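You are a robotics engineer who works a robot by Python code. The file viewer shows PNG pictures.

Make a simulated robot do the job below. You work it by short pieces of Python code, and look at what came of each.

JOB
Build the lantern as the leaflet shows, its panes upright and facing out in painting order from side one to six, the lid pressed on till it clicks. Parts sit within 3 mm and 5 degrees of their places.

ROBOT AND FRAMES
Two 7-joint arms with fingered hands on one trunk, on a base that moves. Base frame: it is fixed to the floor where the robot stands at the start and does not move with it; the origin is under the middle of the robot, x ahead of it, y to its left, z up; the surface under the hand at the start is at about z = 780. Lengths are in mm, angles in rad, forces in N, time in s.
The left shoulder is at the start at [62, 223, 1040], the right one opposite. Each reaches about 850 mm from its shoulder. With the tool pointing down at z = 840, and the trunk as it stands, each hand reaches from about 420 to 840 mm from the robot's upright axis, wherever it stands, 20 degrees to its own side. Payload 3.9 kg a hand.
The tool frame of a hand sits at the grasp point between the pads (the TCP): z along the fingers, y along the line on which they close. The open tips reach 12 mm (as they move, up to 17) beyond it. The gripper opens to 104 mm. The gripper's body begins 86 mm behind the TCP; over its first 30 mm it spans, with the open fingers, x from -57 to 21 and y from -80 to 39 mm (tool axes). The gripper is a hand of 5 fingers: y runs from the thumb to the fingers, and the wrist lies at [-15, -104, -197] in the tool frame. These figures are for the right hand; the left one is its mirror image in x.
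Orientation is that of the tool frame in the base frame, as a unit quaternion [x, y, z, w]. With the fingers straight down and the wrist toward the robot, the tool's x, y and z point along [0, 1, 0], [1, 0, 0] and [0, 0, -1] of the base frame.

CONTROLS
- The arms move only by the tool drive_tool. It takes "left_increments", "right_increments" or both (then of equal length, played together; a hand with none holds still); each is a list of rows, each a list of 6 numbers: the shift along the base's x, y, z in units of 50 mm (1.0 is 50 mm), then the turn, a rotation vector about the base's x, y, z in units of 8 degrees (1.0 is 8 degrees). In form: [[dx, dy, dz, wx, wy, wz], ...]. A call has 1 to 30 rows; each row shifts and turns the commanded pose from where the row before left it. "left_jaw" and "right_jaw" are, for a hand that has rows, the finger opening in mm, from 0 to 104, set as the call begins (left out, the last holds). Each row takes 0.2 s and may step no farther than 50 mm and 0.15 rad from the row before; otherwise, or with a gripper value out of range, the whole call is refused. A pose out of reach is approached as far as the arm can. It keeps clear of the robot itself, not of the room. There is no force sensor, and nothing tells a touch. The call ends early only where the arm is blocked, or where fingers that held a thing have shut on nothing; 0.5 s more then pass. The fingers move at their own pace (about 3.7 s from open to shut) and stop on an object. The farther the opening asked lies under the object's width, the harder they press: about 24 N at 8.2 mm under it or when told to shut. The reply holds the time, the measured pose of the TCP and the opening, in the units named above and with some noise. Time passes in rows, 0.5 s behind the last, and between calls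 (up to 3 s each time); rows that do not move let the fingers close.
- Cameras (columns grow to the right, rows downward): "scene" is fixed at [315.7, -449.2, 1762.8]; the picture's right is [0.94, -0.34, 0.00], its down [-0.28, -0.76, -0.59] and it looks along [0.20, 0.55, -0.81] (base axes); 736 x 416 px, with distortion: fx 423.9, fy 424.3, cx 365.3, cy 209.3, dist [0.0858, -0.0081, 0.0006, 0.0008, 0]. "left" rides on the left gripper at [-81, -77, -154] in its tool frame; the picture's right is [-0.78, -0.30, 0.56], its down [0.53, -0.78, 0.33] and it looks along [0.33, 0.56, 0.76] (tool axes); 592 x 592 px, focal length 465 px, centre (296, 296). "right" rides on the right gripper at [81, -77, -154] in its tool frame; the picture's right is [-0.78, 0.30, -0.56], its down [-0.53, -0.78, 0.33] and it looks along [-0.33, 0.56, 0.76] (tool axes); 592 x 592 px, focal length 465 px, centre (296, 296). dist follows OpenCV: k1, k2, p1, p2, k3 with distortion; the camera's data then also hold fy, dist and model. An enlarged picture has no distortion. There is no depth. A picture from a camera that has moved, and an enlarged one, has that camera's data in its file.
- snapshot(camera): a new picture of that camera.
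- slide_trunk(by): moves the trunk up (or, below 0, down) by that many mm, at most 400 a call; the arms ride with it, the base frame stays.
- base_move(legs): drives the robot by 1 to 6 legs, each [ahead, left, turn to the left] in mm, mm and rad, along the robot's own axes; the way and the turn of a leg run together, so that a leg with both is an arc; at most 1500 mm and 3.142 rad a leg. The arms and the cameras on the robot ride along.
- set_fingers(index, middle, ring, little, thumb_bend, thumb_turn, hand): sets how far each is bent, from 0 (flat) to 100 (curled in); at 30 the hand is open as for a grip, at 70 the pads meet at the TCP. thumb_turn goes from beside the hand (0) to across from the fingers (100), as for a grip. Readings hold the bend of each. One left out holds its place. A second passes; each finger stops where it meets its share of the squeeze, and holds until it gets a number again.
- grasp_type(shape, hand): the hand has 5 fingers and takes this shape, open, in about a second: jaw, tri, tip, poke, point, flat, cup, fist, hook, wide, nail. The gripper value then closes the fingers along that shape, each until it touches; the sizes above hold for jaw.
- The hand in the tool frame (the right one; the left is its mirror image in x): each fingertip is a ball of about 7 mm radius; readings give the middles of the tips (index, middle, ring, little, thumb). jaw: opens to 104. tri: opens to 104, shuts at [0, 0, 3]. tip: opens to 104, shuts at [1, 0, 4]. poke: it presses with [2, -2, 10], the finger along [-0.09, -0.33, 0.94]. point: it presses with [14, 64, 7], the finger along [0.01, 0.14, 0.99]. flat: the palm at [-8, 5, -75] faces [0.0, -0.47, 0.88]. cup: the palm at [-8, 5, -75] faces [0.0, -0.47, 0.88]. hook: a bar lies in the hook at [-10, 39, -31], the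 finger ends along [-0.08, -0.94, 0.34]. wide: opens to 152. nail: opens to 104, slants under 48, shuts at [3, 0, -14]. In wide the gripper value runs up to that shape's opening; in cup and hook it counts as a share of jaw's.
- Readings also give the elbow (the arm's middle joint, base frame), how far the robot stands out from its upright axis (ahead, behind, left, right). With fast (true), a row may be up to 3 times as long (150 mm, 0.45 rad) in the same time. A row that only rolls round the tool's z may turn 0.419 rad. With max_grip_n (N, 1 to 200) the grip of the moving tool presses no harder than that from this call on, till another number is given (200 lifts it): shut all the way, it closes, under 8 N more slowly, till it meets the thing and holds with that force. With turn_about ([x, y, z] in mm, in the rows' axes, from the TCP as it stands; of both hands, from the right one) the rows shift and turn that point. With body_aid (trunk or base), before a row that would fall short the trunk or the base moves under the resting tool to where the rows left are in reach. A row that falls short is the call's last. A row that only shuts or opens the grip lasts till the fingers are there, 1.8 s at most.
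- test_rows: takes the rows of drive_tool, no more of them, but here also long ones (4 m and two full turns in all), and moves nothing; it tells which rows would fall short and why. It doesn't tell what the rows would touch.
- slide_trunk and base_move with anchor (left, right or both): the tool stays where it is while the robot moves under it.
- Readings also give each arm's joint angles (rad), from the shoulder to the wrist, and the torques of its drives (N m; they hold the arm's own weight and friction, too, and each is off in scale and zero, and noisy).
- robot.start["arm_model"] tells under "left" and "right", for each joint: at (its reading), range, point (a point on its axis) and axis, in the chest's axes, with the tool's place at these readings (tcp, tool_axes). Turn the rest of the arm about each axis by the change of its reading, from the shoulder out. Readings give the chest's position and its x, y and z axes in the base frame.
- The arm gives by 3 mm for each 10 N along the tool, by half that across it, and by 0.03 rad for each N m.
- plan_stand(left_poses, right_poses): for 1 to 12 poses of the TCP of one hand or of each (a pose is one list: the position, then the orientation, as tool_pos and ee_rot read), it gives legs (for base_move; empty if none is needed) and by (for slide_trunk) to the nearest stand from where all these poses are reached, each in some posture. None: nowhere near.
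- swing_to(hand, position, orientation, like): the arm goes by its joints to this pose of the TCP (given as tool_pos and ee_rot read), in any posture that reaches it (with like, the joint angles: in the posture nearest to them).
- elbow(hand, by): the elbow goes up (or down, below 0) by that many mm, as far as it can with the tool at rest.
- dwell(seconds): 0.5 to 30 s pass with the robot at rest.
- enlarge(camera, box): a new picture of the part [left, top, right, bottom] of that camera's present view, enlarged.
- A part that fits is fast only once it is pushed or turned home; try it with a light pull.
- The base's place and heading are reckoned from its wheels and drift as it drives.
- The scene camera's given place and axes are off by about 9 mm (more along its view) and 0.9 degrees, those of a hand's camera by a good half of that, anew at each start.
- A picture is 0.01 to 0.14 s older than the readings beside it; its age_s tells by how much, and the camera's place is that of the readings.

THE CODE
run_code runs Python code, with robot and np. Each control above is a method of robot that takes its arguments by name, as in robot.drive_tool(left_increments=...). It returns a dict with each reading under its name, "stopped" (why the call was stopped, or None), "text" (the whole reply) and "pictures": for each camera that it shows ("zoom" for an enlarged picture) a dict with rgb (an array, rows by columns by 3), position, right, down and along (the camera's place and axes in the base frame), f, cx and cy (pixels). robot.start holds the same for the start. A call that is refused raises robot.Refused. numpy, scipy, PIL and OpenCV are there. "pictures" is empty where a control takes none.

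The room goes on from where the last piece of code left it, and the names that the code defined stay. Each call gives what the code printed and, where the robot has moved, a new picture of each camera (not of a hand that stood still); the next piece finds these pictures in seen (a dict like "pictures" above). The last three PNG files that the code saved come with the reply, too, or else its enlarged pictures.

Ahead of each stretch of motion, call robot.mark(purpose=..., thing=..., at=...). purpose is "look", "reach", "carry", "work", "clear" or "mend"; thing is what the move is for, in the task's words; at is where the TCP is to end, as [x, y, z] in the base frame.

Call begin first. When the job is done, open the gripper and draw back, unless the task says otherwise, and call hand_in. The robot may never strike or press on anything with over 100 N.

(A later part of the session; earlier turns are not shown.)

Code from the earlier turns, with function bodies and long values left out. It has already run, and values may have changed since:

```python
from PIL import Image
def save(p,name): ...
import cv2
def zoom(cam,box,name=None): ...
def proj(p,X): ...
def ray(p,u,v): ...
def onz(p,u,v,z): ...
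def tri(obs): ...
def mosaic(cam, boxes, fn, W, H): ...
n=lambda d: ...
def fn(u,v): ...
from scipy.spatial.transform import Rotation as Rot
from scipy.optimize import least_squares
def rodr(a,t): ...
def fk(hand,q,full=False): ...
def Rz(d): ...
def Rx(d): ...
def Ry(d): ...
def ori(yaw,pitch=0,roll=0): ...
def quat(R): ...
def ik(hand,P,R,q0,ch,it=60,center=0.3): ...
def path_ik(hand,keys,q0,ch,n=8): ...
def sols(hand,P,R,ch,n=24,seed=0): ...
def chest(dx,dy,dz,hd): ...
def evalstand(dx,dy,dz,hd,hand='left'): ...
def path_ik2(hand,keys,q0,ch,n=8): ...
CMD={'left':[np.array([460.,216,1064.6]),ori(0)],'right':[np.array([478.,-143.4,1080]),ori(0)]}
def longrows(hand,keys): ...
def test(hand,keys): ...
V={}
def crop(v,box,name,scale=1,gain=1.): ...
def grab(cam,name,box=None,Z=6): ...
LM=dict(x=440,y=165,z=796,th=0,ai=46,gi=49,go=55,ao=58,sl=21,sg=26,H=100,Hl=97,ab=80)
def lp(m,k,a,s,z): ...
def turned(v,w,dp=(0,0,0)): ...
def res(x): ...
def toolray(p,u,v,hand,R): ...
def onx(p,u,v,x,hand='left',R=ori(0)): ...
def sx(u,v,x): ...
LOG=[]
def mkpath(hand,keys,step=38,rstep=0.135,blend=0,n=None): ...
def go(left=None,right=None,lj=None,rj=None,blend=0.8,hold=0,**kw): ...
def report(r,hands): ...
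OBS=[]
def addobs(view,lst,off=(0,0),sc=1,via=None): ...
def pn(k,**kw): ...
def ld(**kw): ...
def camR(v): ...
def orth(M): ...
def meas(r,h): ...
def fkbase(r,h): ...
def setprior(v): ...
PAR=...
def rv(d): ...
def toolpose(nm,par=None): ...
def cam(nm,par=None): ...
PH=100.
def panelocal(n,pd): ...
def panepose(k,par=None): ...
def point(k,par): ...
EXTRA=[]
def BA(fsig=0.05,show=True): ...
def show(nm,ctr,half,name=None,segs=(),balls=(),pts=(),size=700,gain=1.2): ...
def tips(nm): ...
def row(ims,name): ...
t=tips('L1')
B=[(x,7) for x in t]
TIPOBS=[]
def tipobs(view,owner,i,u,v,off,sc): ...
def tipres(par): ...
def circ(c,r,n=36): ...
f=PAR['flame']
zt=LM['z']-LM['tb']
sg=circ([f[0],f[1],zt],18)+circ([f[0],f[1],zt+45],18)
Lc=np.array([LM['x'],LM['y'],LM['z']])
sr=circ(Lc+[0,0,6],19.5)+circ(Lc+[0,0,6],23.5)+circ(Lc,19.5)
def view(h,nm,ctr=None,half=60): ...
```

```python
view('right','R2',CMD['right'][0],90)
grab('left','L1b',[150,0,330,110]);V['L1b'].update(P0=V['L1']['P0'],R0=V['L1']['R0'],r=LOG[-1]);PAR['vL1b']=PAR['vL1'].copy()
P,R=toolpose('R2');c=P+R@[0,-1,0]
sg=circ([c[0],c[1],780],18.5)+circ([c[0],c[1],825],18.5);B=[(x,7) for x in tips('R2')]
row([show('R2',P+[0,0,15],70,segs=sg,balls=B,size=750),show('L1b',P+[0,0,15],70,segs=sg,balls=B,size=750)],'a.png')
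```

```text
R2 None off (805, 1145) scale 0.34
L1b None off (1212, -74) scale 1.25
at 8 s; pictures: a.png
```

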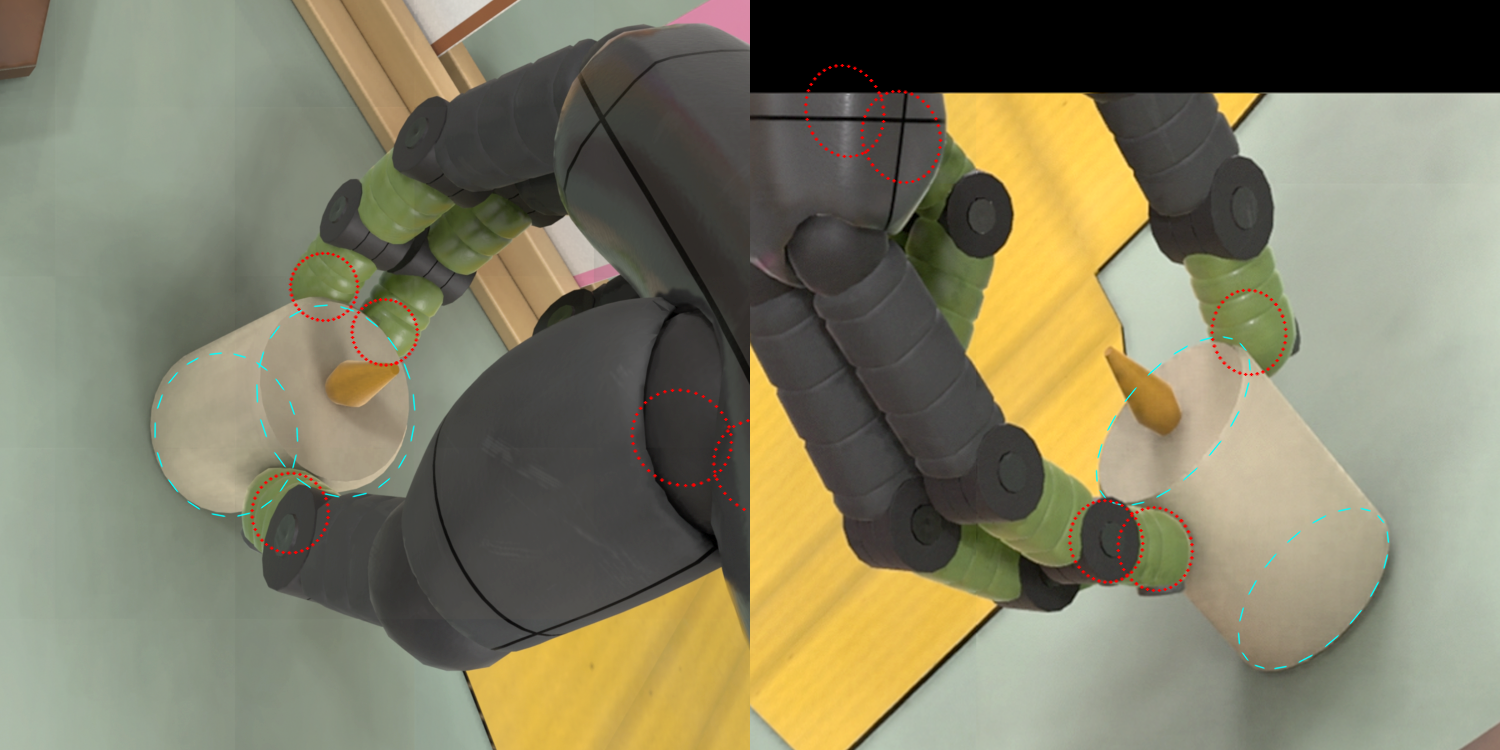

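```python
P,R=toolpose('R2')
def T2(a,b):
    X,e=tri([(cam('R2'),805+a[0]/.34,1145+a[1]/.34),(cam('L1b'),1212+(b[0]-750)/1.25,-74+b[1]/1.25)]);return R.T@(X-P),e
print('idx PIP disc',T2((418,135),(1013,470)),'DIP',T2((340,210),(1113,538)),'flame',T2((396,370),(1110,351)))
robot.mark(purpose='carry',thing='candle',at=[452,176,836])
r=go(right=[([478.3,-206.8,860],None,25),([470,-120,925],ori(38)),([455,80,955],ori(56)),([452,176,950],ori(60))])
Lc=np.array([LM['x'],LM['y'],LM['z']])
def lansegs(ks=range(1,7)):
    sg=[]
    for k in ks:
        sg.append((lp(LM,k,'ab','c',0),lp(LM,k+1,'ab','c',0)))
        sg.append((lp(LM,k,'ao','c',0),lp(LM,k,'ao','c','H')))
        for s in('sl','-sl'):
            sg.append((lp(LM,k,'ao',s,'Hl'),lp(LM,k,'go',s,'Hl')));sg.append((lp(LM,k,'ai',s,'Hl'),lp(LM,k,'gi',s,'Hl')))
    return sg
def still(h,nm,base,ctr,half):
    view(h,nm,ctr,half);V[nm].update(P0=V[base]['P0'],R0=V[base]['R0']);PAR['v'+nm]=PAR['v'+base].copy()
view('right','R3',Lc+[0,0,60],110);still('left','L1b','L1',Lc+[0,0,110],120)
P,R=toolpose('R3');c=P+R@[0,-.5,0]
sg=circ(c+[0,0,-42],18.5)+circ(c+[0,0,3],18.5)+lansegs()+circ(Lc+[0,0,7],20);B=[(x,7) for x in tips('R3')]
row([show('R3',P-[0,0,60],85,segs=sg,size=750),show('L1b',P-[0,0,40],110,segs=sg,balls=B,size=750)],'a.png')
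```

```text
idx PIP disc (array([ 19.44,  36.  , -34.98]), [0.06267077851235761, 0.06267077851226764]) DIP (array([ 17.73,  30.  , -10.44]), [0.0693472949571208, 0.06934729495696386]) flame (array([  1.2 ,   0.04, -20.91]), [0.13490769523815554, 0.13490769523826254])
t 12.0 stopped: None chest [24.9, 3.2, 1047.1]
right cmd [452. 176. 950.] meas-cmd [ 1.3 -0.4 -1.6] rot err [ 0.14  0.08 -0.02] gap 31.9
  bend [58.0, 59.0, 100.0, 100.0, 57.0, 100.0] tips [[8.7, 21.7, 3.5], [-8.9, 21.0, 4.3], [-24.8, -3.0, -65.1], [-37.0, -5.6, -70.1], [0.1, -24.0, 2.0]]
  q [1.803, 0.038, -1.288, 1.583, -1.827, 1.283, -2.625] tau [14.97, 1.14, 8.38, 0.31, -0.21, -0.53, -0.01] elbow [387.1, -216.1, 1062.2]
R3 None off (362, 1417) scale 0.37
L1b None off (1194, 204) scale 0.46
at 12 s; pictures: scene, right, a.png
```

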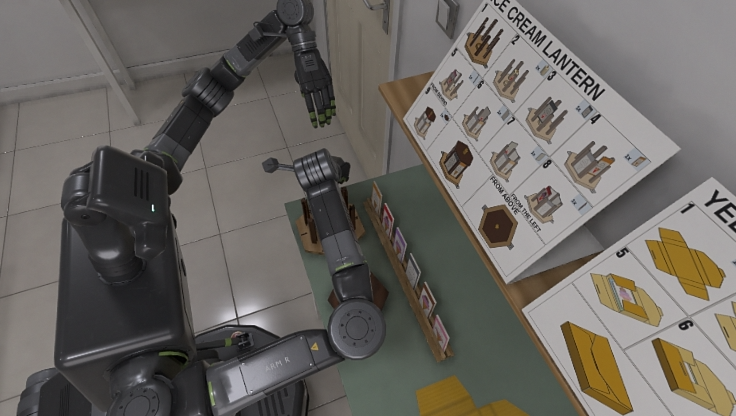

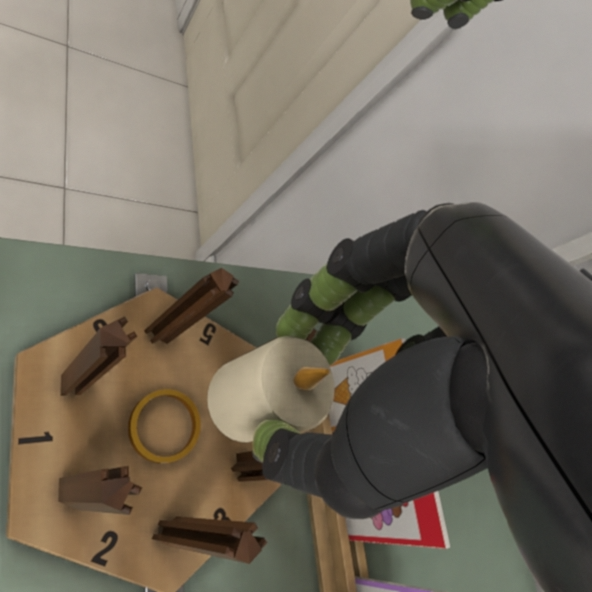

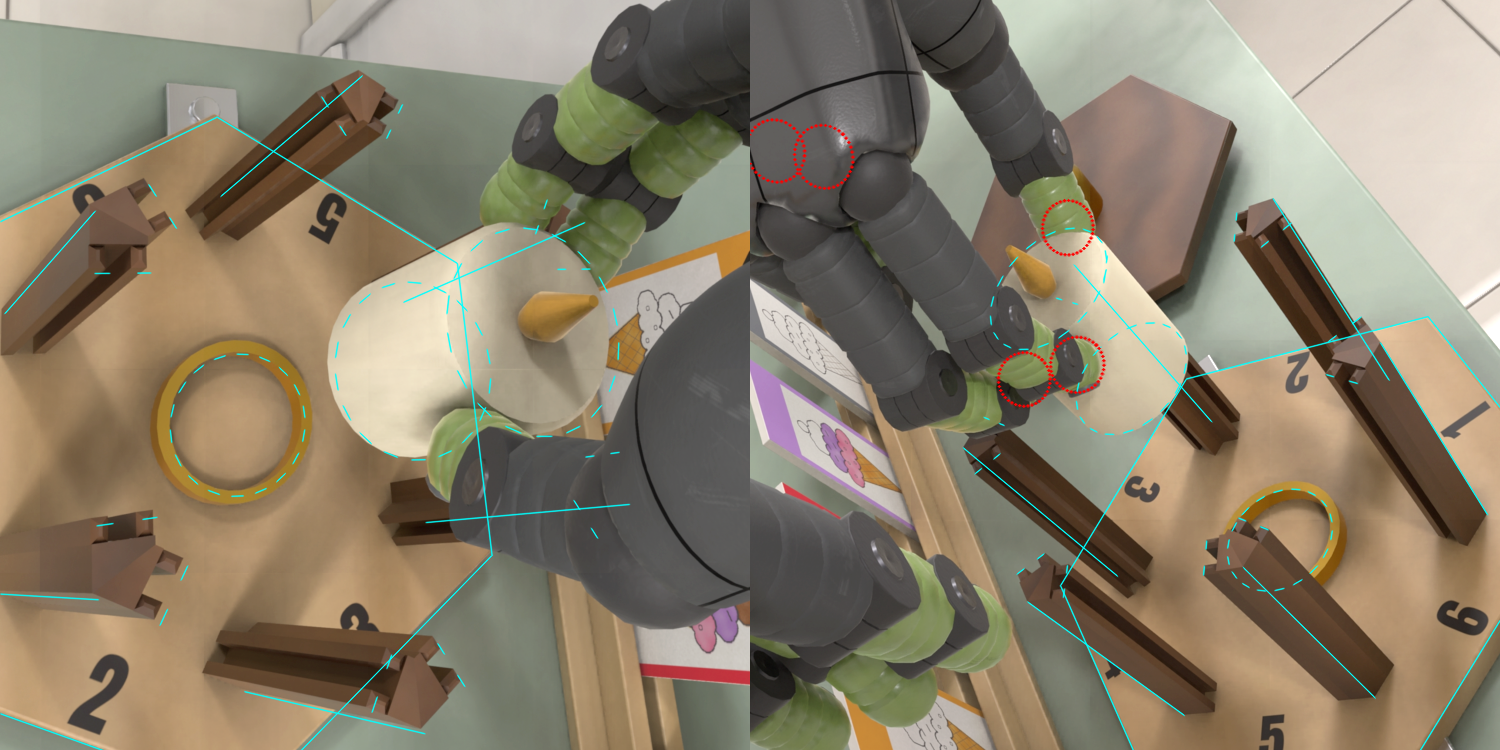

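```python
PAR['vR3']=np.zeros(6);PAR.pop('vL1b')
addobs('R3',[((5,'ab','c',0),213,115),((5,'ao','c','H'),357,71),((6,'ao','-sl',0),186,212),((6,'ai','-sl',0),208,239),((5,'ai','sl',0),237,240),((2,'ao','sl',0),203,671),((2,'ai','sl',0),218,631),((2,'ao','c','H'),422,728),((1,'ao','c','H'),92,596),((1,'ai','-sl',0),33,352),((3,'ao','sl',0),396,546)],(362,1417),.37)
BA();PAR['vL1b']=PAR['vL1'].copy()
def fitcyl(nm,top,bot,off,sc,zt,h):
    P,R=toolpose(nm);c=cam(nm);out=[]
    for pts,z in((top,zt),(bot,zt-h)):
        X=np.array([onz(c,off[0]+u/sc,off[1]+v/sc,z) for u,v in pts])
        s=least_squares(lambda x:np.hypot(*(X[:,:2]-x).T)-18.5,X[:,:2].mean(0));out.append((s.x,R.T@(np.r_[s.x,z]-P),s.fun))
    return out
P,R=toolpose('R3');print(P)
for o in fitcyl('R3',[(532,224),(447,310),(463,257),(480,402),(545,431),(590,262)],[(328,360),(345,302),(350,425),(405,458)],(362,1417),.37,P[2]+2.3,44.5):print(o)
X,e=tri([(cam('R3'),362+594/.37,1417+300/.37),(cam('L1b'),1194+260/.46,204+248/.46)]);print(X,e,R.T@(X-P))
```

```text
he_left [ 4.56  3.11  3.63  0.2   0.22 -0.23] +- [0.5  0.52 0.61 0.07 0.07 0.11]
he_right [ 1.25  1.54  0.78  0.3  -0.14  0.16] +- [0.57 0.49 0.57 0.09 0.08 0.11]
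he_scene [-6.98 -7.66  1.68 -0.34 -0.45 -0.52] +- [2.42 2.47 2.4  0.15 0.12 0.11]
lid [454.7  -43.91 793.58 -12.75  75.65] +- [0.54 0.52 0.7  0.12 0.16]
flame [ 478.13 -206.89  842.66] +- [0.7  0.7  0.79]
pd [53.62  3.44  3.73 18.72] +- [0.12 0.09 0.07 0.13]
rack [884.96   0.1 ] +- [0.6  0.13]
fs [-0. -0. -0.] +- [0.05 0.05 0.05]
lan [451.79 176.23 793.2    0.24  50.82  53.35  58.55  61.33  23.15  27.54 102.53 101.74  84.49  13.46] +- [0.45 0.43 0.7  0.1  0.12 0.2  0.16 0.13 0.07 0.23 0.3  0.45 0.18 0.63]
p1 [594.58 -50.15   3.59] +- [0.57 0.53 0.61]
p2 [593.65 186.76   3.31] +- [0.55 0.48 0.96]
p3 [ 585.71 -208.29   -2.4 ] +- [0.72 0.71 0.73]
p4 [594.36  28.85   3.88] +- [0.52 0.49 0.63]
p5 [ 594.91 -129.11    3.13] +- [0.64 0.6  0.64]
p6 [594.08 107.81   3.89] +- [0.53 0.47 0.96]
vL0 [-0.4   0.14 -0.13  0.06  0.01  0.03] +- [0.53 0.51 0.49 0.07 0.06 0.06]
vR0 [ 0.28  0.24 -0.07 -0.03  0.    0.  ] +- [0.53 0.52 0.46 0.07 0.07 0.06]
vL1 [-0.23  0.14  0.07  0.    0.05 -0.03] +- [0.55 0.56 0.48 0.06 0.07 0.06]
vR1 [-0.13  0.09  0.14 -0.02 -0.    0.03] +- [0.54 0.53 0.44 0.07 0.07 0.06]
vR3 [ 0.53 -0.61 -0.03  0.01  0.03 -0.05] +- [0.52 0.47 0.47 0.07 0.07 0.07]
['x', 'y', 'z', 'th', 'ai', 'gi', 'go', 'ao', 'sl', 'sg', 'H', 'Hl', 'ab', 'tb']
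L0 1.73 [((3, 'go', 'sg', 0), [-0.0, -7.0])]
L1 1.69 [((4, 'ab', 'c', '-tb'), [10.0, -2.0])]
R0 1.45 []
R1 1.32 []
R3 6.89 [((6, 'ai', '-sl', 0), [-14.0, 2.0]), ((1, 'ai', '-sl', 0), [27.0, 4.0])]
S1 0.89 []
[452.84 175.05 949.58]
(array([453.29, 175.3 ]), array([-0.25,  0.45, -2.3 ]), array([ 0.19, -0.1 , -0.09,  0.12, -0.05, -0.13]))
(array([451.09, 175.4 ]), array([ 1.53, -0.63, 42.21]), array([-0.27,  0.51, -0.2 ,  0.46]))
[451.79 175.87 970.5 ] [0.25389822104618853, 0.2538982210459419] [  1.41   0.21 -20.92]
at 12 s; pictures: none, as the robot has not moved
```

```python
OBS[:]=[o for o in OBS if not(o[0]=='R3' and o[1] in((6,'ai','-sl',0),(1,'ai','-sl',0)))]
r=go(right=[([452.3,176.6,847],None,22)])
view('right','R4',Lc+[0,0,30],90);still('left','L1b','L1',Lc+[0,0,60],100)
P,R=toolpose('R4');c=P+R@[1.3,-.3,0]
sg=circ(c+[0,0,-42.2],18.5)+lansegs()+circ(Lc+[0,0,7],20)
row([show('R4',P-[0,0,20],85,segs=sg,size=750),show('L1b',P,100,segs=sg,size=750)],'a.png')
```

```text
t 13.6 stopped: None chest [24.8, 3.1, 1047.1]
right cmd [452.3 176.6 847. ] meas-cmd [2.  0.4 0.1] rot err [ 0.14  0.08 -0.13] gap 31.1
  bend [59.0, 59.0, 100.0, 100.0, 57.0, 100.0] tips [[8.7, 21.7, 3.5], [-9.2, 21.9, 4.1], [-24.8, -3.0, -65.1], [-37.0, -5.6, -70.1], [0.1, -24.0, 2.0]]
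  q [1.642, 0.063, -1.433, 1.63, -2.0, 1.141, -2.583] tau [15.29, 0.02, 8.3, 1.66, -0.29, -0.54, 0.0] elbow [387.6, -226.7, 1007.2]
R4 None off (454, 1177) scale 0.32
L1b None off (1552, 588) scale 0.57
at 14 s; pictures: scene, right, a.png
```

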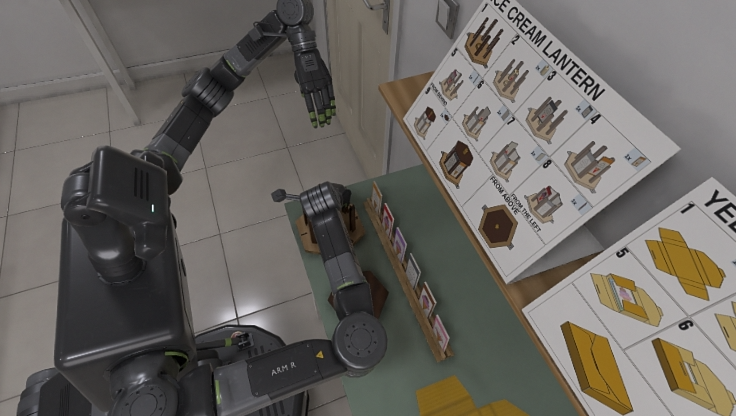

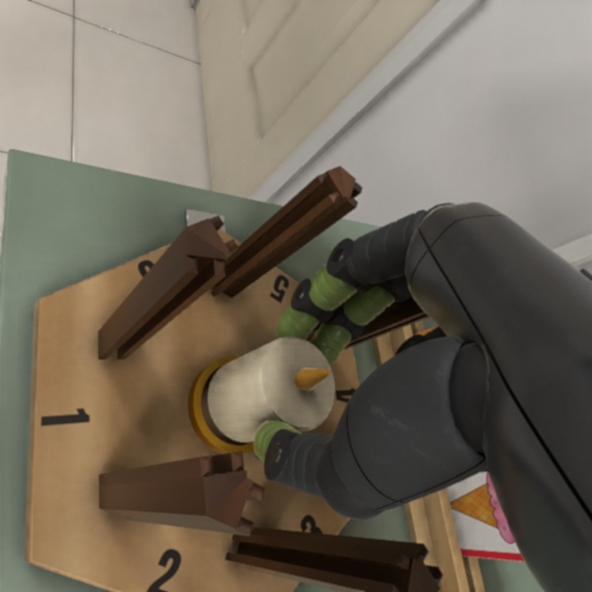

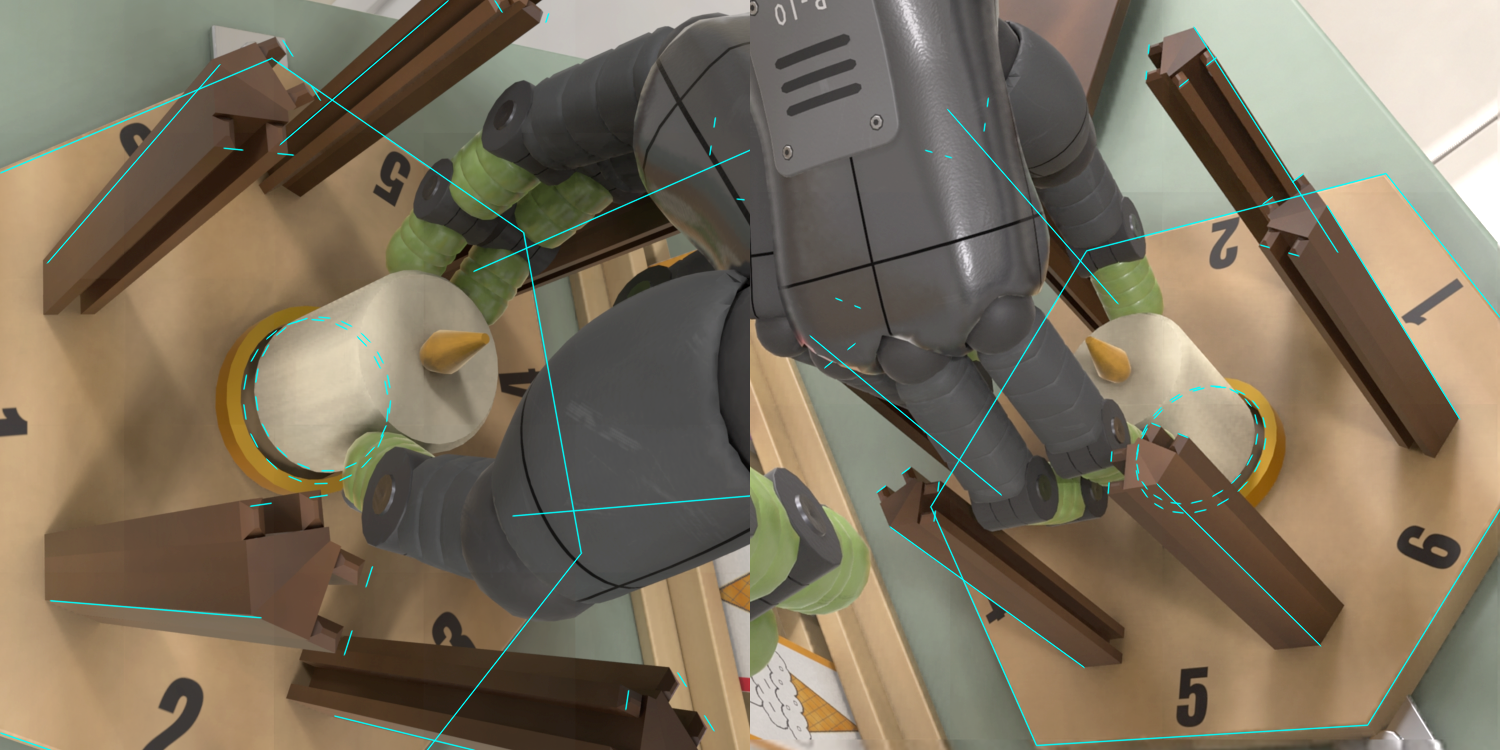

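```python
print(c)
r=go(right=[([451.5,176.3,843],None,6),([451.5,176.3,835.3],None,6)],blend=0)
still('left','L1b','L1',Lc+[0,0,30],50)
sg=circ(Lc+[0,0,45],18.5)+circ(Lc+[0,0,7],20)
show('L1b',Lc+[0,0,30],50,'a.png',segs=sg,pts=[Lc+[0,0,62.8]],size=600);
```

```text
[451.68 177.13 847.22]
t 14.5 stopped: None chest [24.9, 3.2, 1047.1]
right cmd [451.5 176.3 835.3] meas-cmd [2.1 0.3 2.5] rot err [ 0.22 -0.06 -0.13] gap 31.1
  bend [59.0, 59.0, 100.0, 100.0, 57.0, 100.0] tips [[8.7, 21.7, 3.5], [-9.0, 21.0, 4.0], [-24.8, -3.0, -65.1], [-37.0, -5.6, -70.1], [0.1, -24.0, 2.0]]
  q [1.625, 0.065, -1.449, 1.635, -2.021, 1.127, -2.576] tau [14.94, -0.69, 7.78, 0.93, -0.26, -0.43, -0.03] elbow [387.8, -223.7, 1003.8]
L1b a.png off (1964, 995) scale 0.95
at 15 s; pictures: scene, right, a.png
```

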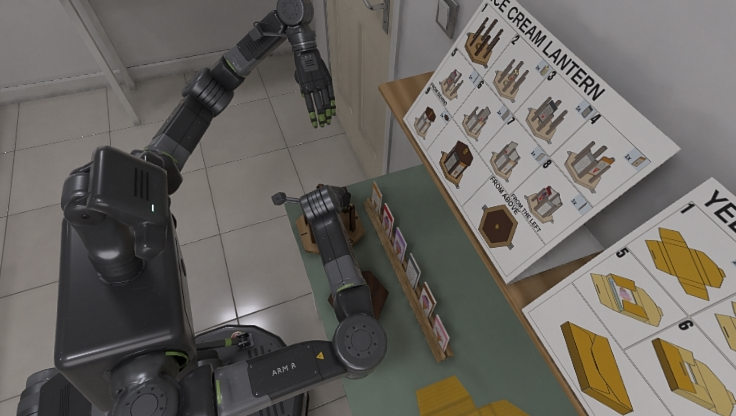

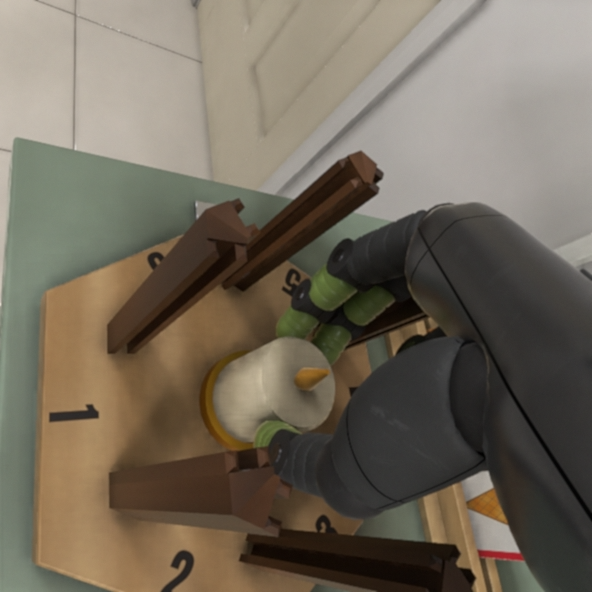

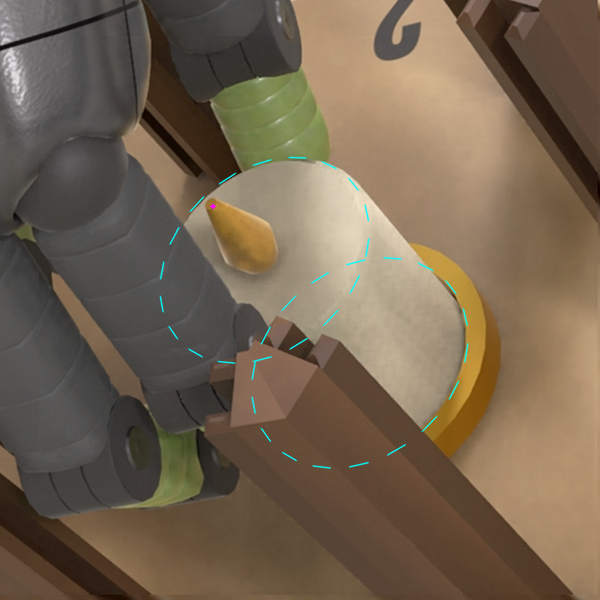

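```python
robot.mark(purpose='clear',thing='candle',at=[451.5,176.3,925])
r=go(right=[(CMD['right'][0],None)],rj=46)
r=go(right=[([451.5,176.3,925],None,28)])
robot.mark(purpose='reach',thing='grey pane (side one)',at=[589,-50,878])
r=go(right=[([470,130,945],ori(50)),([575,-40,935],ori(3)),([589,-50.2,908],ori(0))],rj=30)
def panesegs(P,R,H=None):
    H=H or PH;W,T,b,tb=PAR['pd'];f=lambda *a:P+R@np.array(a)
    c=[f(-T/2,W/2,0),f(-T/2,-W/2,0),f(-T/2,-W/2,-H),f(-T/2,W/2,-H)]
    sg=[(c[i],c[(i+1)%4]) for i in range(4)]+[(f(T/2,W/2,0),f(T/2,-W/2,0))]
    return [(a+(b_-a)*t,a+(b_-a)*(t+.12)) for a,b_ in sg for t in(0,.44,.88)]
view('right','R5',[590,-50,860],90)
show('R5',[590,-50,870],80,'a.png',segs=panesegs(*panepose(1)),size=750);
```

```text
t 16.1 stopped: None chest [24.9, 3.2, 1047.1]
right cmd [451.5 176.3 835.3] meas-cmd [2.2 0.2 2.2] rot err [ 0.14  0.08 -0.13] gap 45.6
  bend [53.0, 53.0, 96.0, 97.0, 52.0, 100.0] tips [[8.7, 29.3, 4.3], [-9.1, 30.9, 3.9], [-24.8, -5.5, -58.3], [-36.5, -7.4, -63.4], [0.2, -30.9, 2.1]]
  q [1.625, 0.065, -1.449, 1.635, -2.021, 1.127, -2.576] tau [15.33, -0.12, 8.13, 1.28, -0.24, -0.49, -0.05] elbow [387.8, -223.7, 1003.8]
t 17.5 stopped: None chest [25.6, 2.0, 1046.8]
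right cmd [451.5 176.3 925. ] meas-cmd [ 0.6 -1.1  1.7] rot err [ 0.14  0.08 -0.13] gap 45.6
  bend [53.0, 53.0, 95.0, 96.0, 52.0, 100.0] tips [[8.7, 29.3, 4.3], [-9.1, 30.9, 3.9], [-25.7, -7.4, -55.3], [-35.8, -7.7, -62.3], [0.2, -30.9, 2.1]]
  q [1.768, 0.045, -1.319, 1.607, -1.866, 1.253, -2.608] tau [15.95, 0.42, 8.18, 0.15, -0.16, -0.43, -0.08] elbow [390.6, -217.9, 1049.2]
t 20.0 stopped: None chest [25.2, 1.7, 1047.2]
right cmd [589.  -50.2 908. ] meas-cmd [-0.6 -0.3  1.7] rot err [0.   0.32 0.  ] gap 29.6
  bend [58.0, 59.0, 95.0, 96.0, 57.0, 100.0] tips [[8.4, 22.0, 4.1], [-8.9, 21.8, 5.1], [-25.7, -7.4, -55.3], [-36.7, -7.7, -61.7], [0.4, -23.3, 3.2]]
  q [1.794, 0.431, -1.41, 1.667, -2.121, 1.517, -1.934] tau [16.41, 0.02, 7.89, 0.06, -0.47, -0.03, -0.09] elbow [365.8, -341.5, 1056.9]
R5 a.png off (481, 1343) scale 0.36
at 20 s; pictures: scene, right, a.png
```

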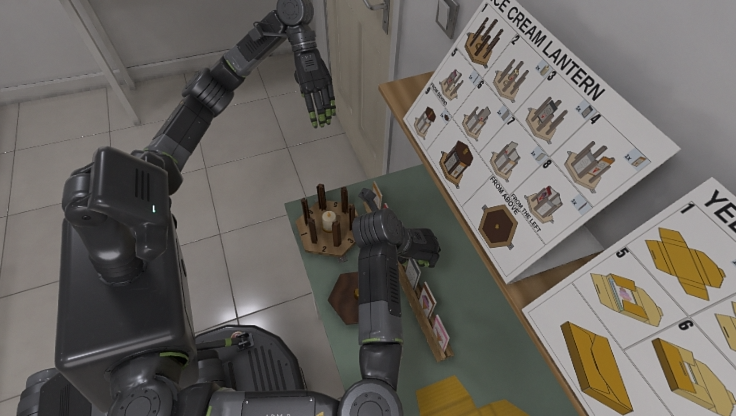

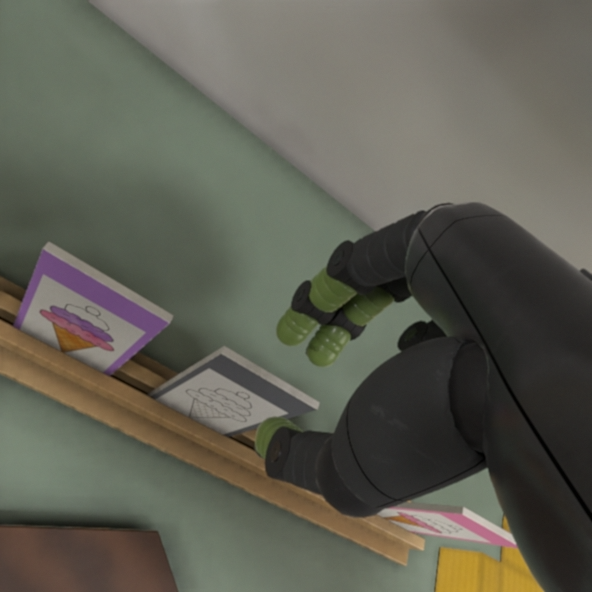

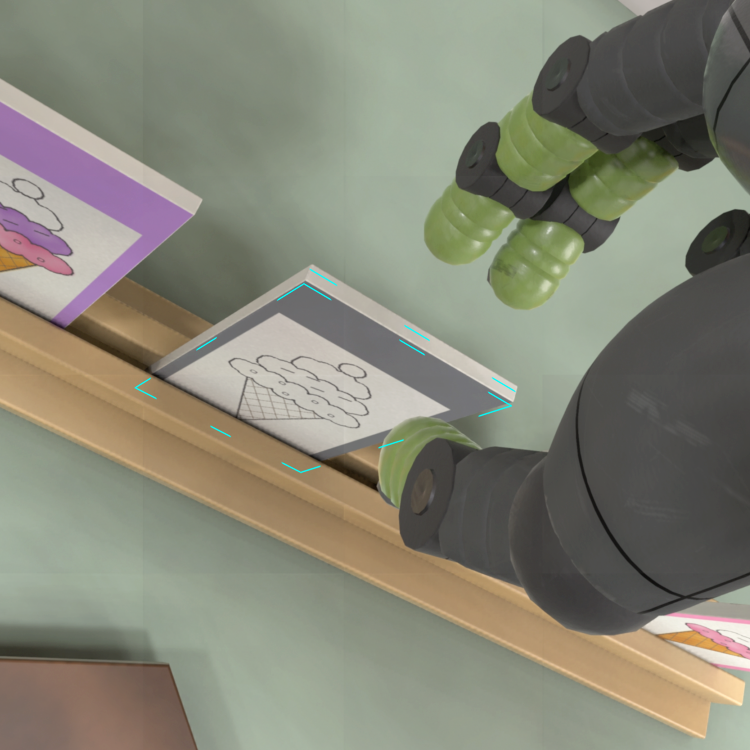

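```python
r=go(right=[([590,-50.2,878],None,20)])
r=go(right=[(CMD['right'][0],None)],rj=0,max_grip_n=14,hold=1)
view('right','R6',[590,-50,850],70);still('left','L1b','L1',[590,-50,860],80)
sg=panesegs(np.array([590,-50.2,885]),np.eye(3))
row([show('R6',[590,-50,860],60,segs=sg,size=750),show('L1b',[590,-50,850],70,segs=sg,size=750)],'a.png')
```

```text
t 21.1 stopped: None chest [25.2, 1.7, 1047.1]
right cmd [590.  -50.2 878. ] meas-cmd [ 1.1 -1.3  1.4] rot err [-0.08  0.08  0.16] gap 29.6
  bend [58.0, 59.0, 95.0, 96.0, 57.0, 100.0] tips [[8.4, 22.0, 4.1], [-8.9, 21.8, 5.1], [-25.7, -7.4, -55.3], [-36.7, -7.7, -61.7], [0.4, -23.3, 3.2]]
  q [1.747, 0.438, -1.443, 1.676, -2.171, 1.473, -1.913] tau [16.43, 0.97, 7.91, 0.3, -0.59, -0.14, -0.08] elbow [366.3, -346.8, 1041.3]
t 23.0 stopped: None chest [25.3, 1.7, 1047.1]
right cmd [590.  -50.2 878. ] meas-cmd [ 1.1 -1.3  1.6] rot err [-0.08  0.08  0.16] gap 0.0
  bend [70.0, 70.0, 99.0, 100.0, 70.0, 100.0] tips [[7.2, 5.2, 4.0], [-10.5, 5.4, 3.5], [-24.8, -7.1, -60.7], [-36.1, -6.9, -67.0], [0.2, -7.7, 3.7]]
  q [1.747, 0.438, -1.443, 1.676, -2.173, 1.475, -1.913] tau [16.44, 1.09, 8.01, 0.57, -0.54, -0.1, -0.06] elbow [366.3, -346.8, 1041.3]
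R6 None off (795, 1511) scale 0.45
L1b None off (936, 579) scale 1.14
at 23 s; pictures: scene, right, a.png
```

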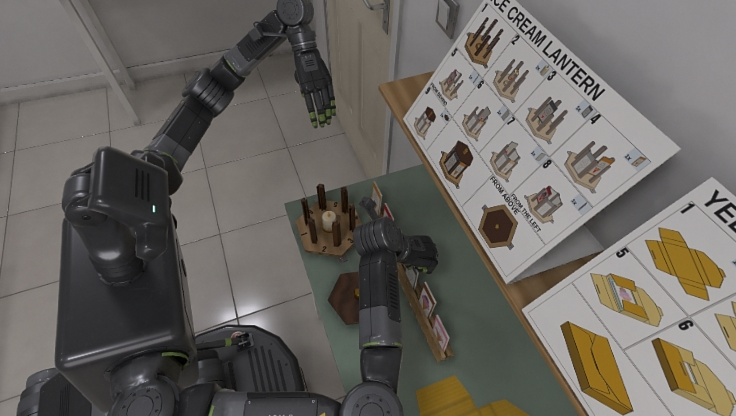

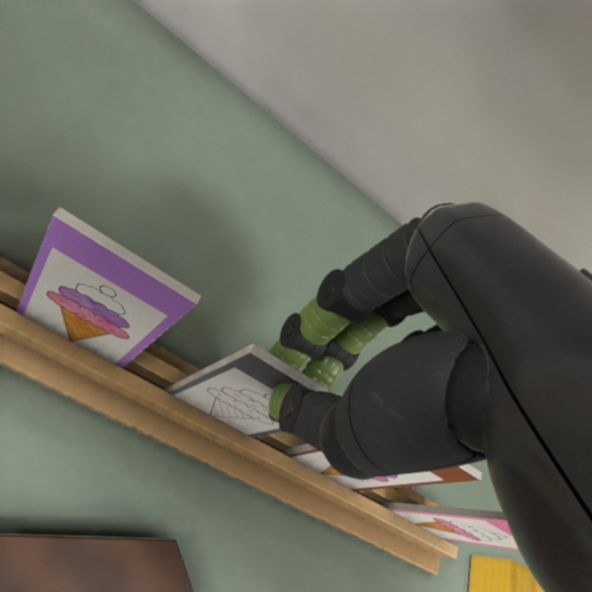

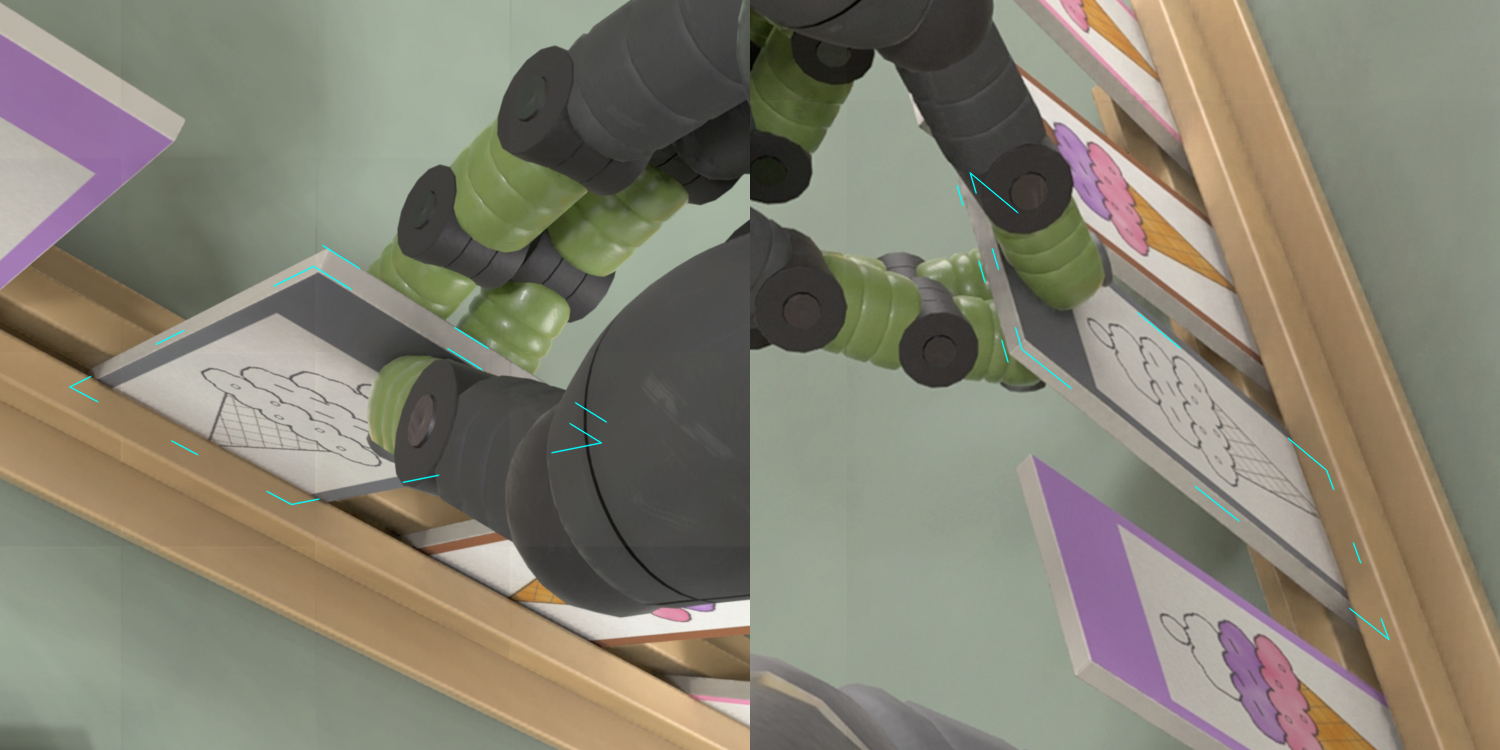

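```python
def slot(k): return lp(LM,k,(LM['gi']+LM['go'])/2,0,0)*[1,1,0]
keys=[([590,-50.2,915],None,15),([560,-40,965],None),([440,70,1005],None),(slot(1)+[0,-25,1008],None),(slot(1)+[0,0,1002],ori(0.2),20)]
print(test('right',[(k[0],ori(0)) for k in keys]+[(slot(1)+[0,0,884],ori(0))])['text'])
robot.mark(purpose='carry',thing='grey pane (side one)',at=(slot(1)+[0,0,886]).tolist())
r=go(right=keys)
P=CMD['right'][0]
view('right','R7',[P-[0,0,60],Lc+[0,0,50]],80);still('left','L1b','L1',P-[0,0,70],90);view('scene','Sb',P-[0,0,80],80)
sg=panesegs(P+[0,0,7],np.eye(3))
row([show('R7',P-[-20,0,100],95,size=900),show('L1b',P-[0,0,60],85,size=900)],'a.png');show('Sb',P-[0,0,60],80,'b.png',size=600,gain=1.6);
```

```text
every row is in reach
right fingertips at the last pose, as now bent (base frame): [[403.0, 183.0, 881.0], [403.0, 165.0, 882.0], [390.0, 150.0, 946.0], [390.0, 139.0, 952.0], [389.0, 175.0, 882.0]]
t 26.4 stopped: None chest [24.1, 2.6, 1045.9]
right cmd [ 395.83  175.99 1002.  ] meas-cmd [ 1.57 -1.69  0.  ] rot err [-0.16  0.16 -0.2 ] gap 0.0
  bend [70.0, 70.0, 100.0, 100.0, 70.0, 100.0] tips [[7.2, 5.2, 4.0], [-10.5, 5.4, 3.5], [-25.2, -4.1, -65.3], [-37.6, -4.6, -70.5], [0.2, -7.7, 3.7]]
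  q [2.339, -0.182, -1.548, 1.585, -1.63, 1.604, -1.377] tau [12.14, 6.07, 6.83, -2.67, -0.64, 0.31, 0.01] elbow [328.2, -144.6, 1215.5]
R7 None off (294, 1338) scale 0.46
L1b None off (1541, -133) scale 0.63
Sb b.png off (1630, 995) scale 1.52
at 26 s; pictures: scene, right, a.png, b.png
```

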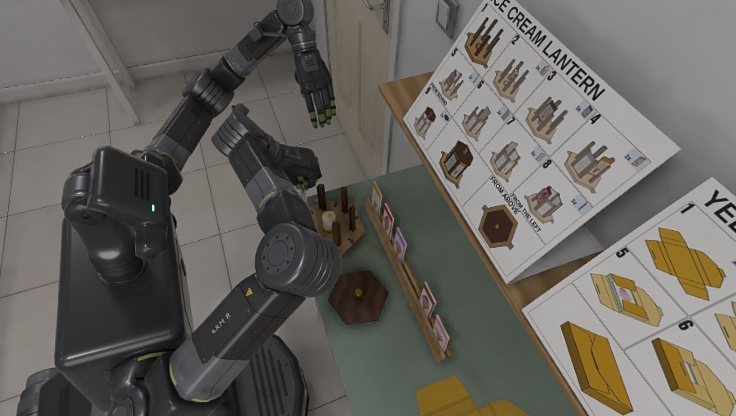

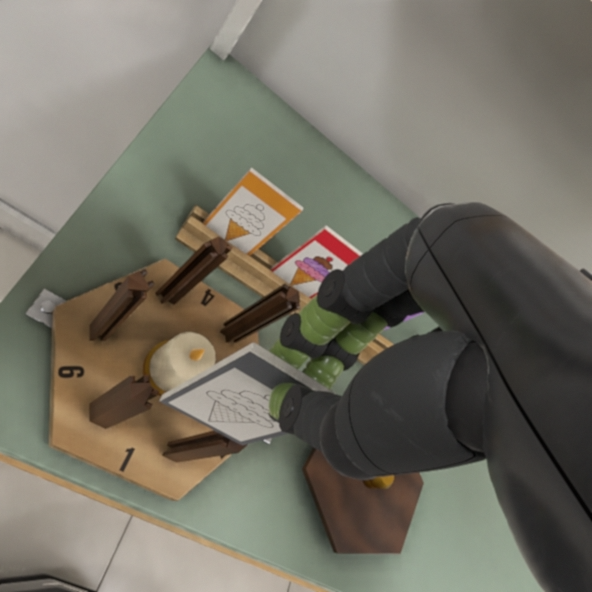

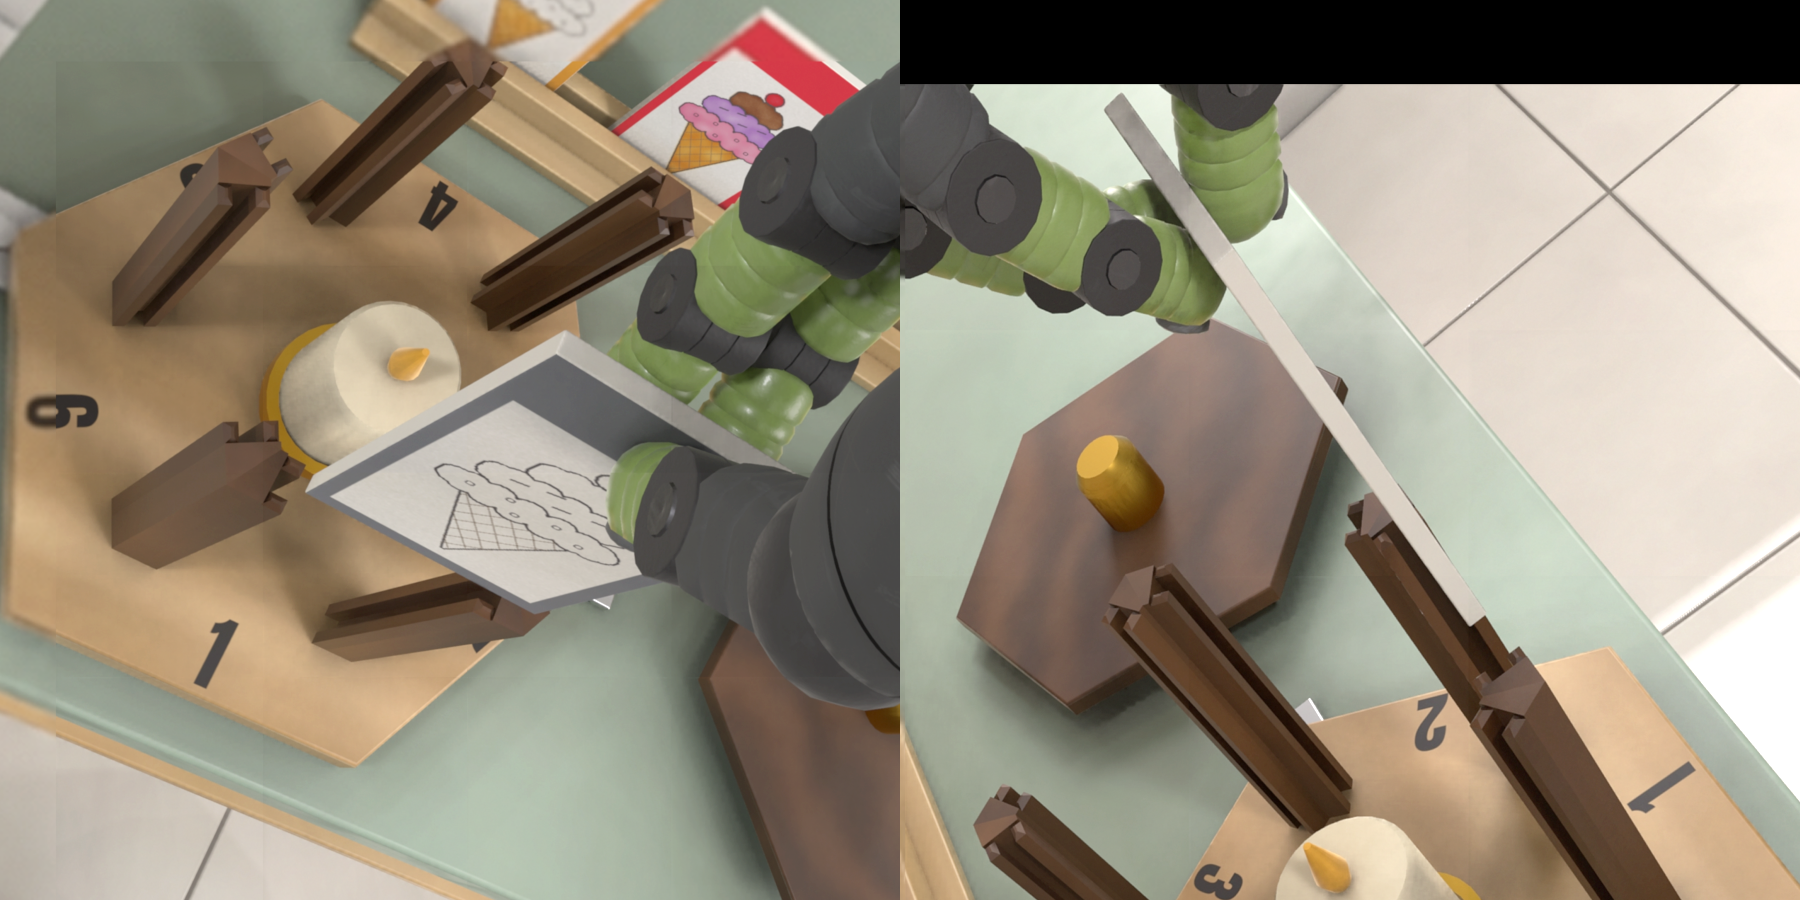

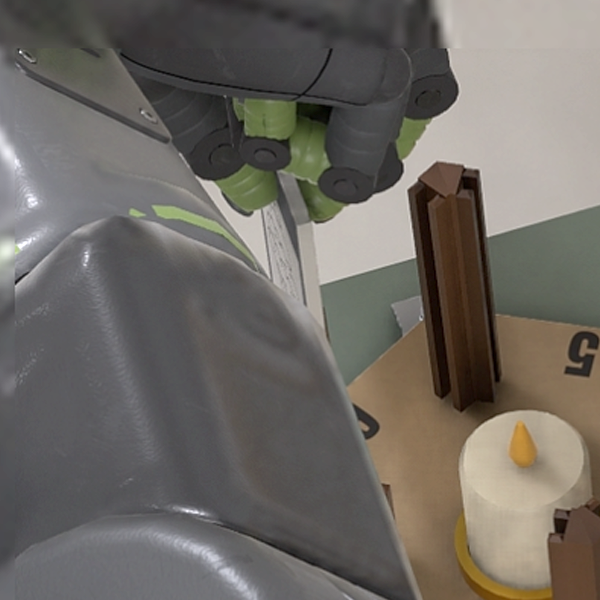

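```python
WB=3.7
def plocal(n,H=None,wb=None):
    H=H or PH;wb=wb or WB;W,T,b,tb=PAR['pd']
    d={'fl':(-T/2,W/2,-H),'fr':(-T/2,-W/2,-H),'bl':(T/2,W/2,-H),'br':(T/2,-W/2,-H),'wl':(-T/2,W/2-b,-H+wb),'wr':(-T/2,-W/2+b,-H+wb)}
    return np.array(d[n]) if n in d else panelocal(n,PAR['pd'])
def px(lst,off,sc,dx=0): return [(k,off[0]+(u-dx)/sc,off[1]+v/sc) for k,u,v in lst]
def register(nm,obs,sig=(1,1,1,.08,.08,.08)):
    X=[point(o[0],PAR) for o in obs];U=np.array([o[1:] for o in obs]);x0=PAR.get('v'+nm,np.zeros(6)).copy()
    f=lambda x:np.r_[((proj(cam(nm,{**PAR,'v'+nm:x}),X)-U)/2).ravel(),(x-x0)/sig]
    s=least_squares(f,x0,loss='soft_l1');PAR['v'+nm]=s.x
    print(nm,'reg',s.x,'res',(s.fun[:-6]*2).round(0).reshape(-1,2).tolist())
def Rslot(k): return Rz(LM['th']+60*(k-1))
def fitpane(obs,P0,R0_,free=False):
    cs={n:cam(n) for n in obs}
    def f(x):
        P=P0+x[:3];R=R0_@rv(x[3:6]);H,wb=(x[6],x[7]) if free else (PH,WB)
        return np.concatenate([(proj(cs[n],P+R@plocal(k,H,wb))[0]-[u,v])/2 for n in obs for k,u,v in obs[n]]+[x[:6]/5])
    s=least_squares(f,[0]*6+([PH,WB] if free else []),loss='soft_l1');x=s.x
    print('pane',x,'+-',np.sqrt(np.diag(np.linalg.pinv(s.jac.T@s.jac))),'res',(s.fun[:-6]*2).round(0).reshape(-1,2).tolist())
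    return P0+x[:3],R0_@rv(x[3:6]),x
def relslot(k,P,R,flip=False):
    Rs=Rslot(k)@Rz(180*flip);b=P+R@[0,0,-PH]
    print('bottom in slot axes',Rs.T@(b-slot(k)),'top',Rs.T@(P-slot(k)),'rot',np.degrees(Rot.from_matrix(Rs.T@R).as_rotvec()))
register('R7',px([((1,'ab','c',0),356,766),((4,'ab','c',0),324,99),((6,'ao','c',0),111,547),((1,'ao','-sl',0),156,569),((6,'ao','sl',0),112,505),((1,'ao','sl',0),312,641),((1,'ao','c',0),353,662),((6,'ao','-sl',0),112,323),((5,'ao','c','H'),217,149),((5,'ai','-sl',0),312,223),((4,'ai','sl',0),346,226),((3,'ai','sl',0),488,330),((4,'ai','-sl',0),472,297)],(294,1338),.46))
register('L1b',px([((1,'ab','c',0),1611,648),((3,'ao','c','H'),974,826),((6,'ao','c','H'),1546,682),((2,'ao','sl',0),1352,780),(('lid',0),958,617),(('lid',5),1024,434)],(1541,-133),.63,900))
oR=px([('FL',555,354),('BL',564,330),('wL',514,400),('fl',306,491),('bl',313,477),('fr',533,612),('wl',329,496),('wr',529,603)],(294,1338),.46)
oL=px([('FR',1121,93),('BR',1104,107),('FL',1236,247),('BL',1216,264),('fl',1486,615),('bl',1470,627)],(1541,-133),.63,900)
Pp,Rp,x=fitpane({'R7':oR,'L1b':oL},CMD['right'][0]+[0,0,7],Rslot(1),True);PH,WB=x[6:]
relslot(1,Pp,Rp)
relslot(1,*fitpane({'R7':oR},CMD['right'][0]+[0,0,7],Rslot(1))[:2]);print(toolpose('R7')[0])
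```

```text
R7 reg [ 1.21 -0.61 -0.83  0.04  0.1  -0.01] res [[0.0, -0.0], [-4.0, -2.0], [2.0, 2.0], [-0.0, -1.0], [0.0, -12.0], [-0.0, 3.0], [-5.0, -2.0], [2.0, 5.0], [4.0, -2.0], [-2.0, 1.0], [-1.0, -1.0], [2.0, 1.0], [-2.0, 10.0]]
L1b reg [-0.19 -0.08  0.28 -0.    0.06  0.01] res [[-1.0, -3.0], [0.0, -1.0], [-0.0, 0.0], [2.0, 1.0], [-1.0, 1.0], [0.0, 0.0]]
pane [ 0.63 -0.85  0.63 -0.91  1.43 -0.61 99.78  3.96] +- [0.1  0.12 0.19 0.11 0.09 0.16 0.34 0.42] res [[-0.0, -1.0], [-0.0, 5.0], [-0.0, 1.0], [-3.0, 0.0], [0.0, -4.0], [4.0, 1.0], [0.0, 1.0], [-0.0, -2.0], [-1.0, -3.0], [1.0, -1.0], [-4.0, 2.0], [-1.0, 2.0], [1.0, 0.0], [2.0, -0.0]]
bottom in slot axes [ -1.87  -2.42 909.9 ] top [   0.62   -0.85 1009.63] rot [-0.91  1.43 -0.61]
pane [ 1.21 -1.22 -0.44 -0.89  1.64 -0.74] +- [0.59 0.45 1.2  0.1  0.19 0.25] res [[0.0, -3.0], [-0.0, 3.0], [0.0, -0.0], [-2.0, 1.0], [1.0, -4.0], [2.0, 1.0], [1.0, 1.0], [-2.0, -1.0]]
bottom in slot axes [ -1.66  -2.75 908.83] top [   1.2    -1.22 1008.56] rot [-0.89  1.64 -0.74]
[ 397.5   174.68 1001.33]
at 26 s; pictures: none, as the robot has not moved
```

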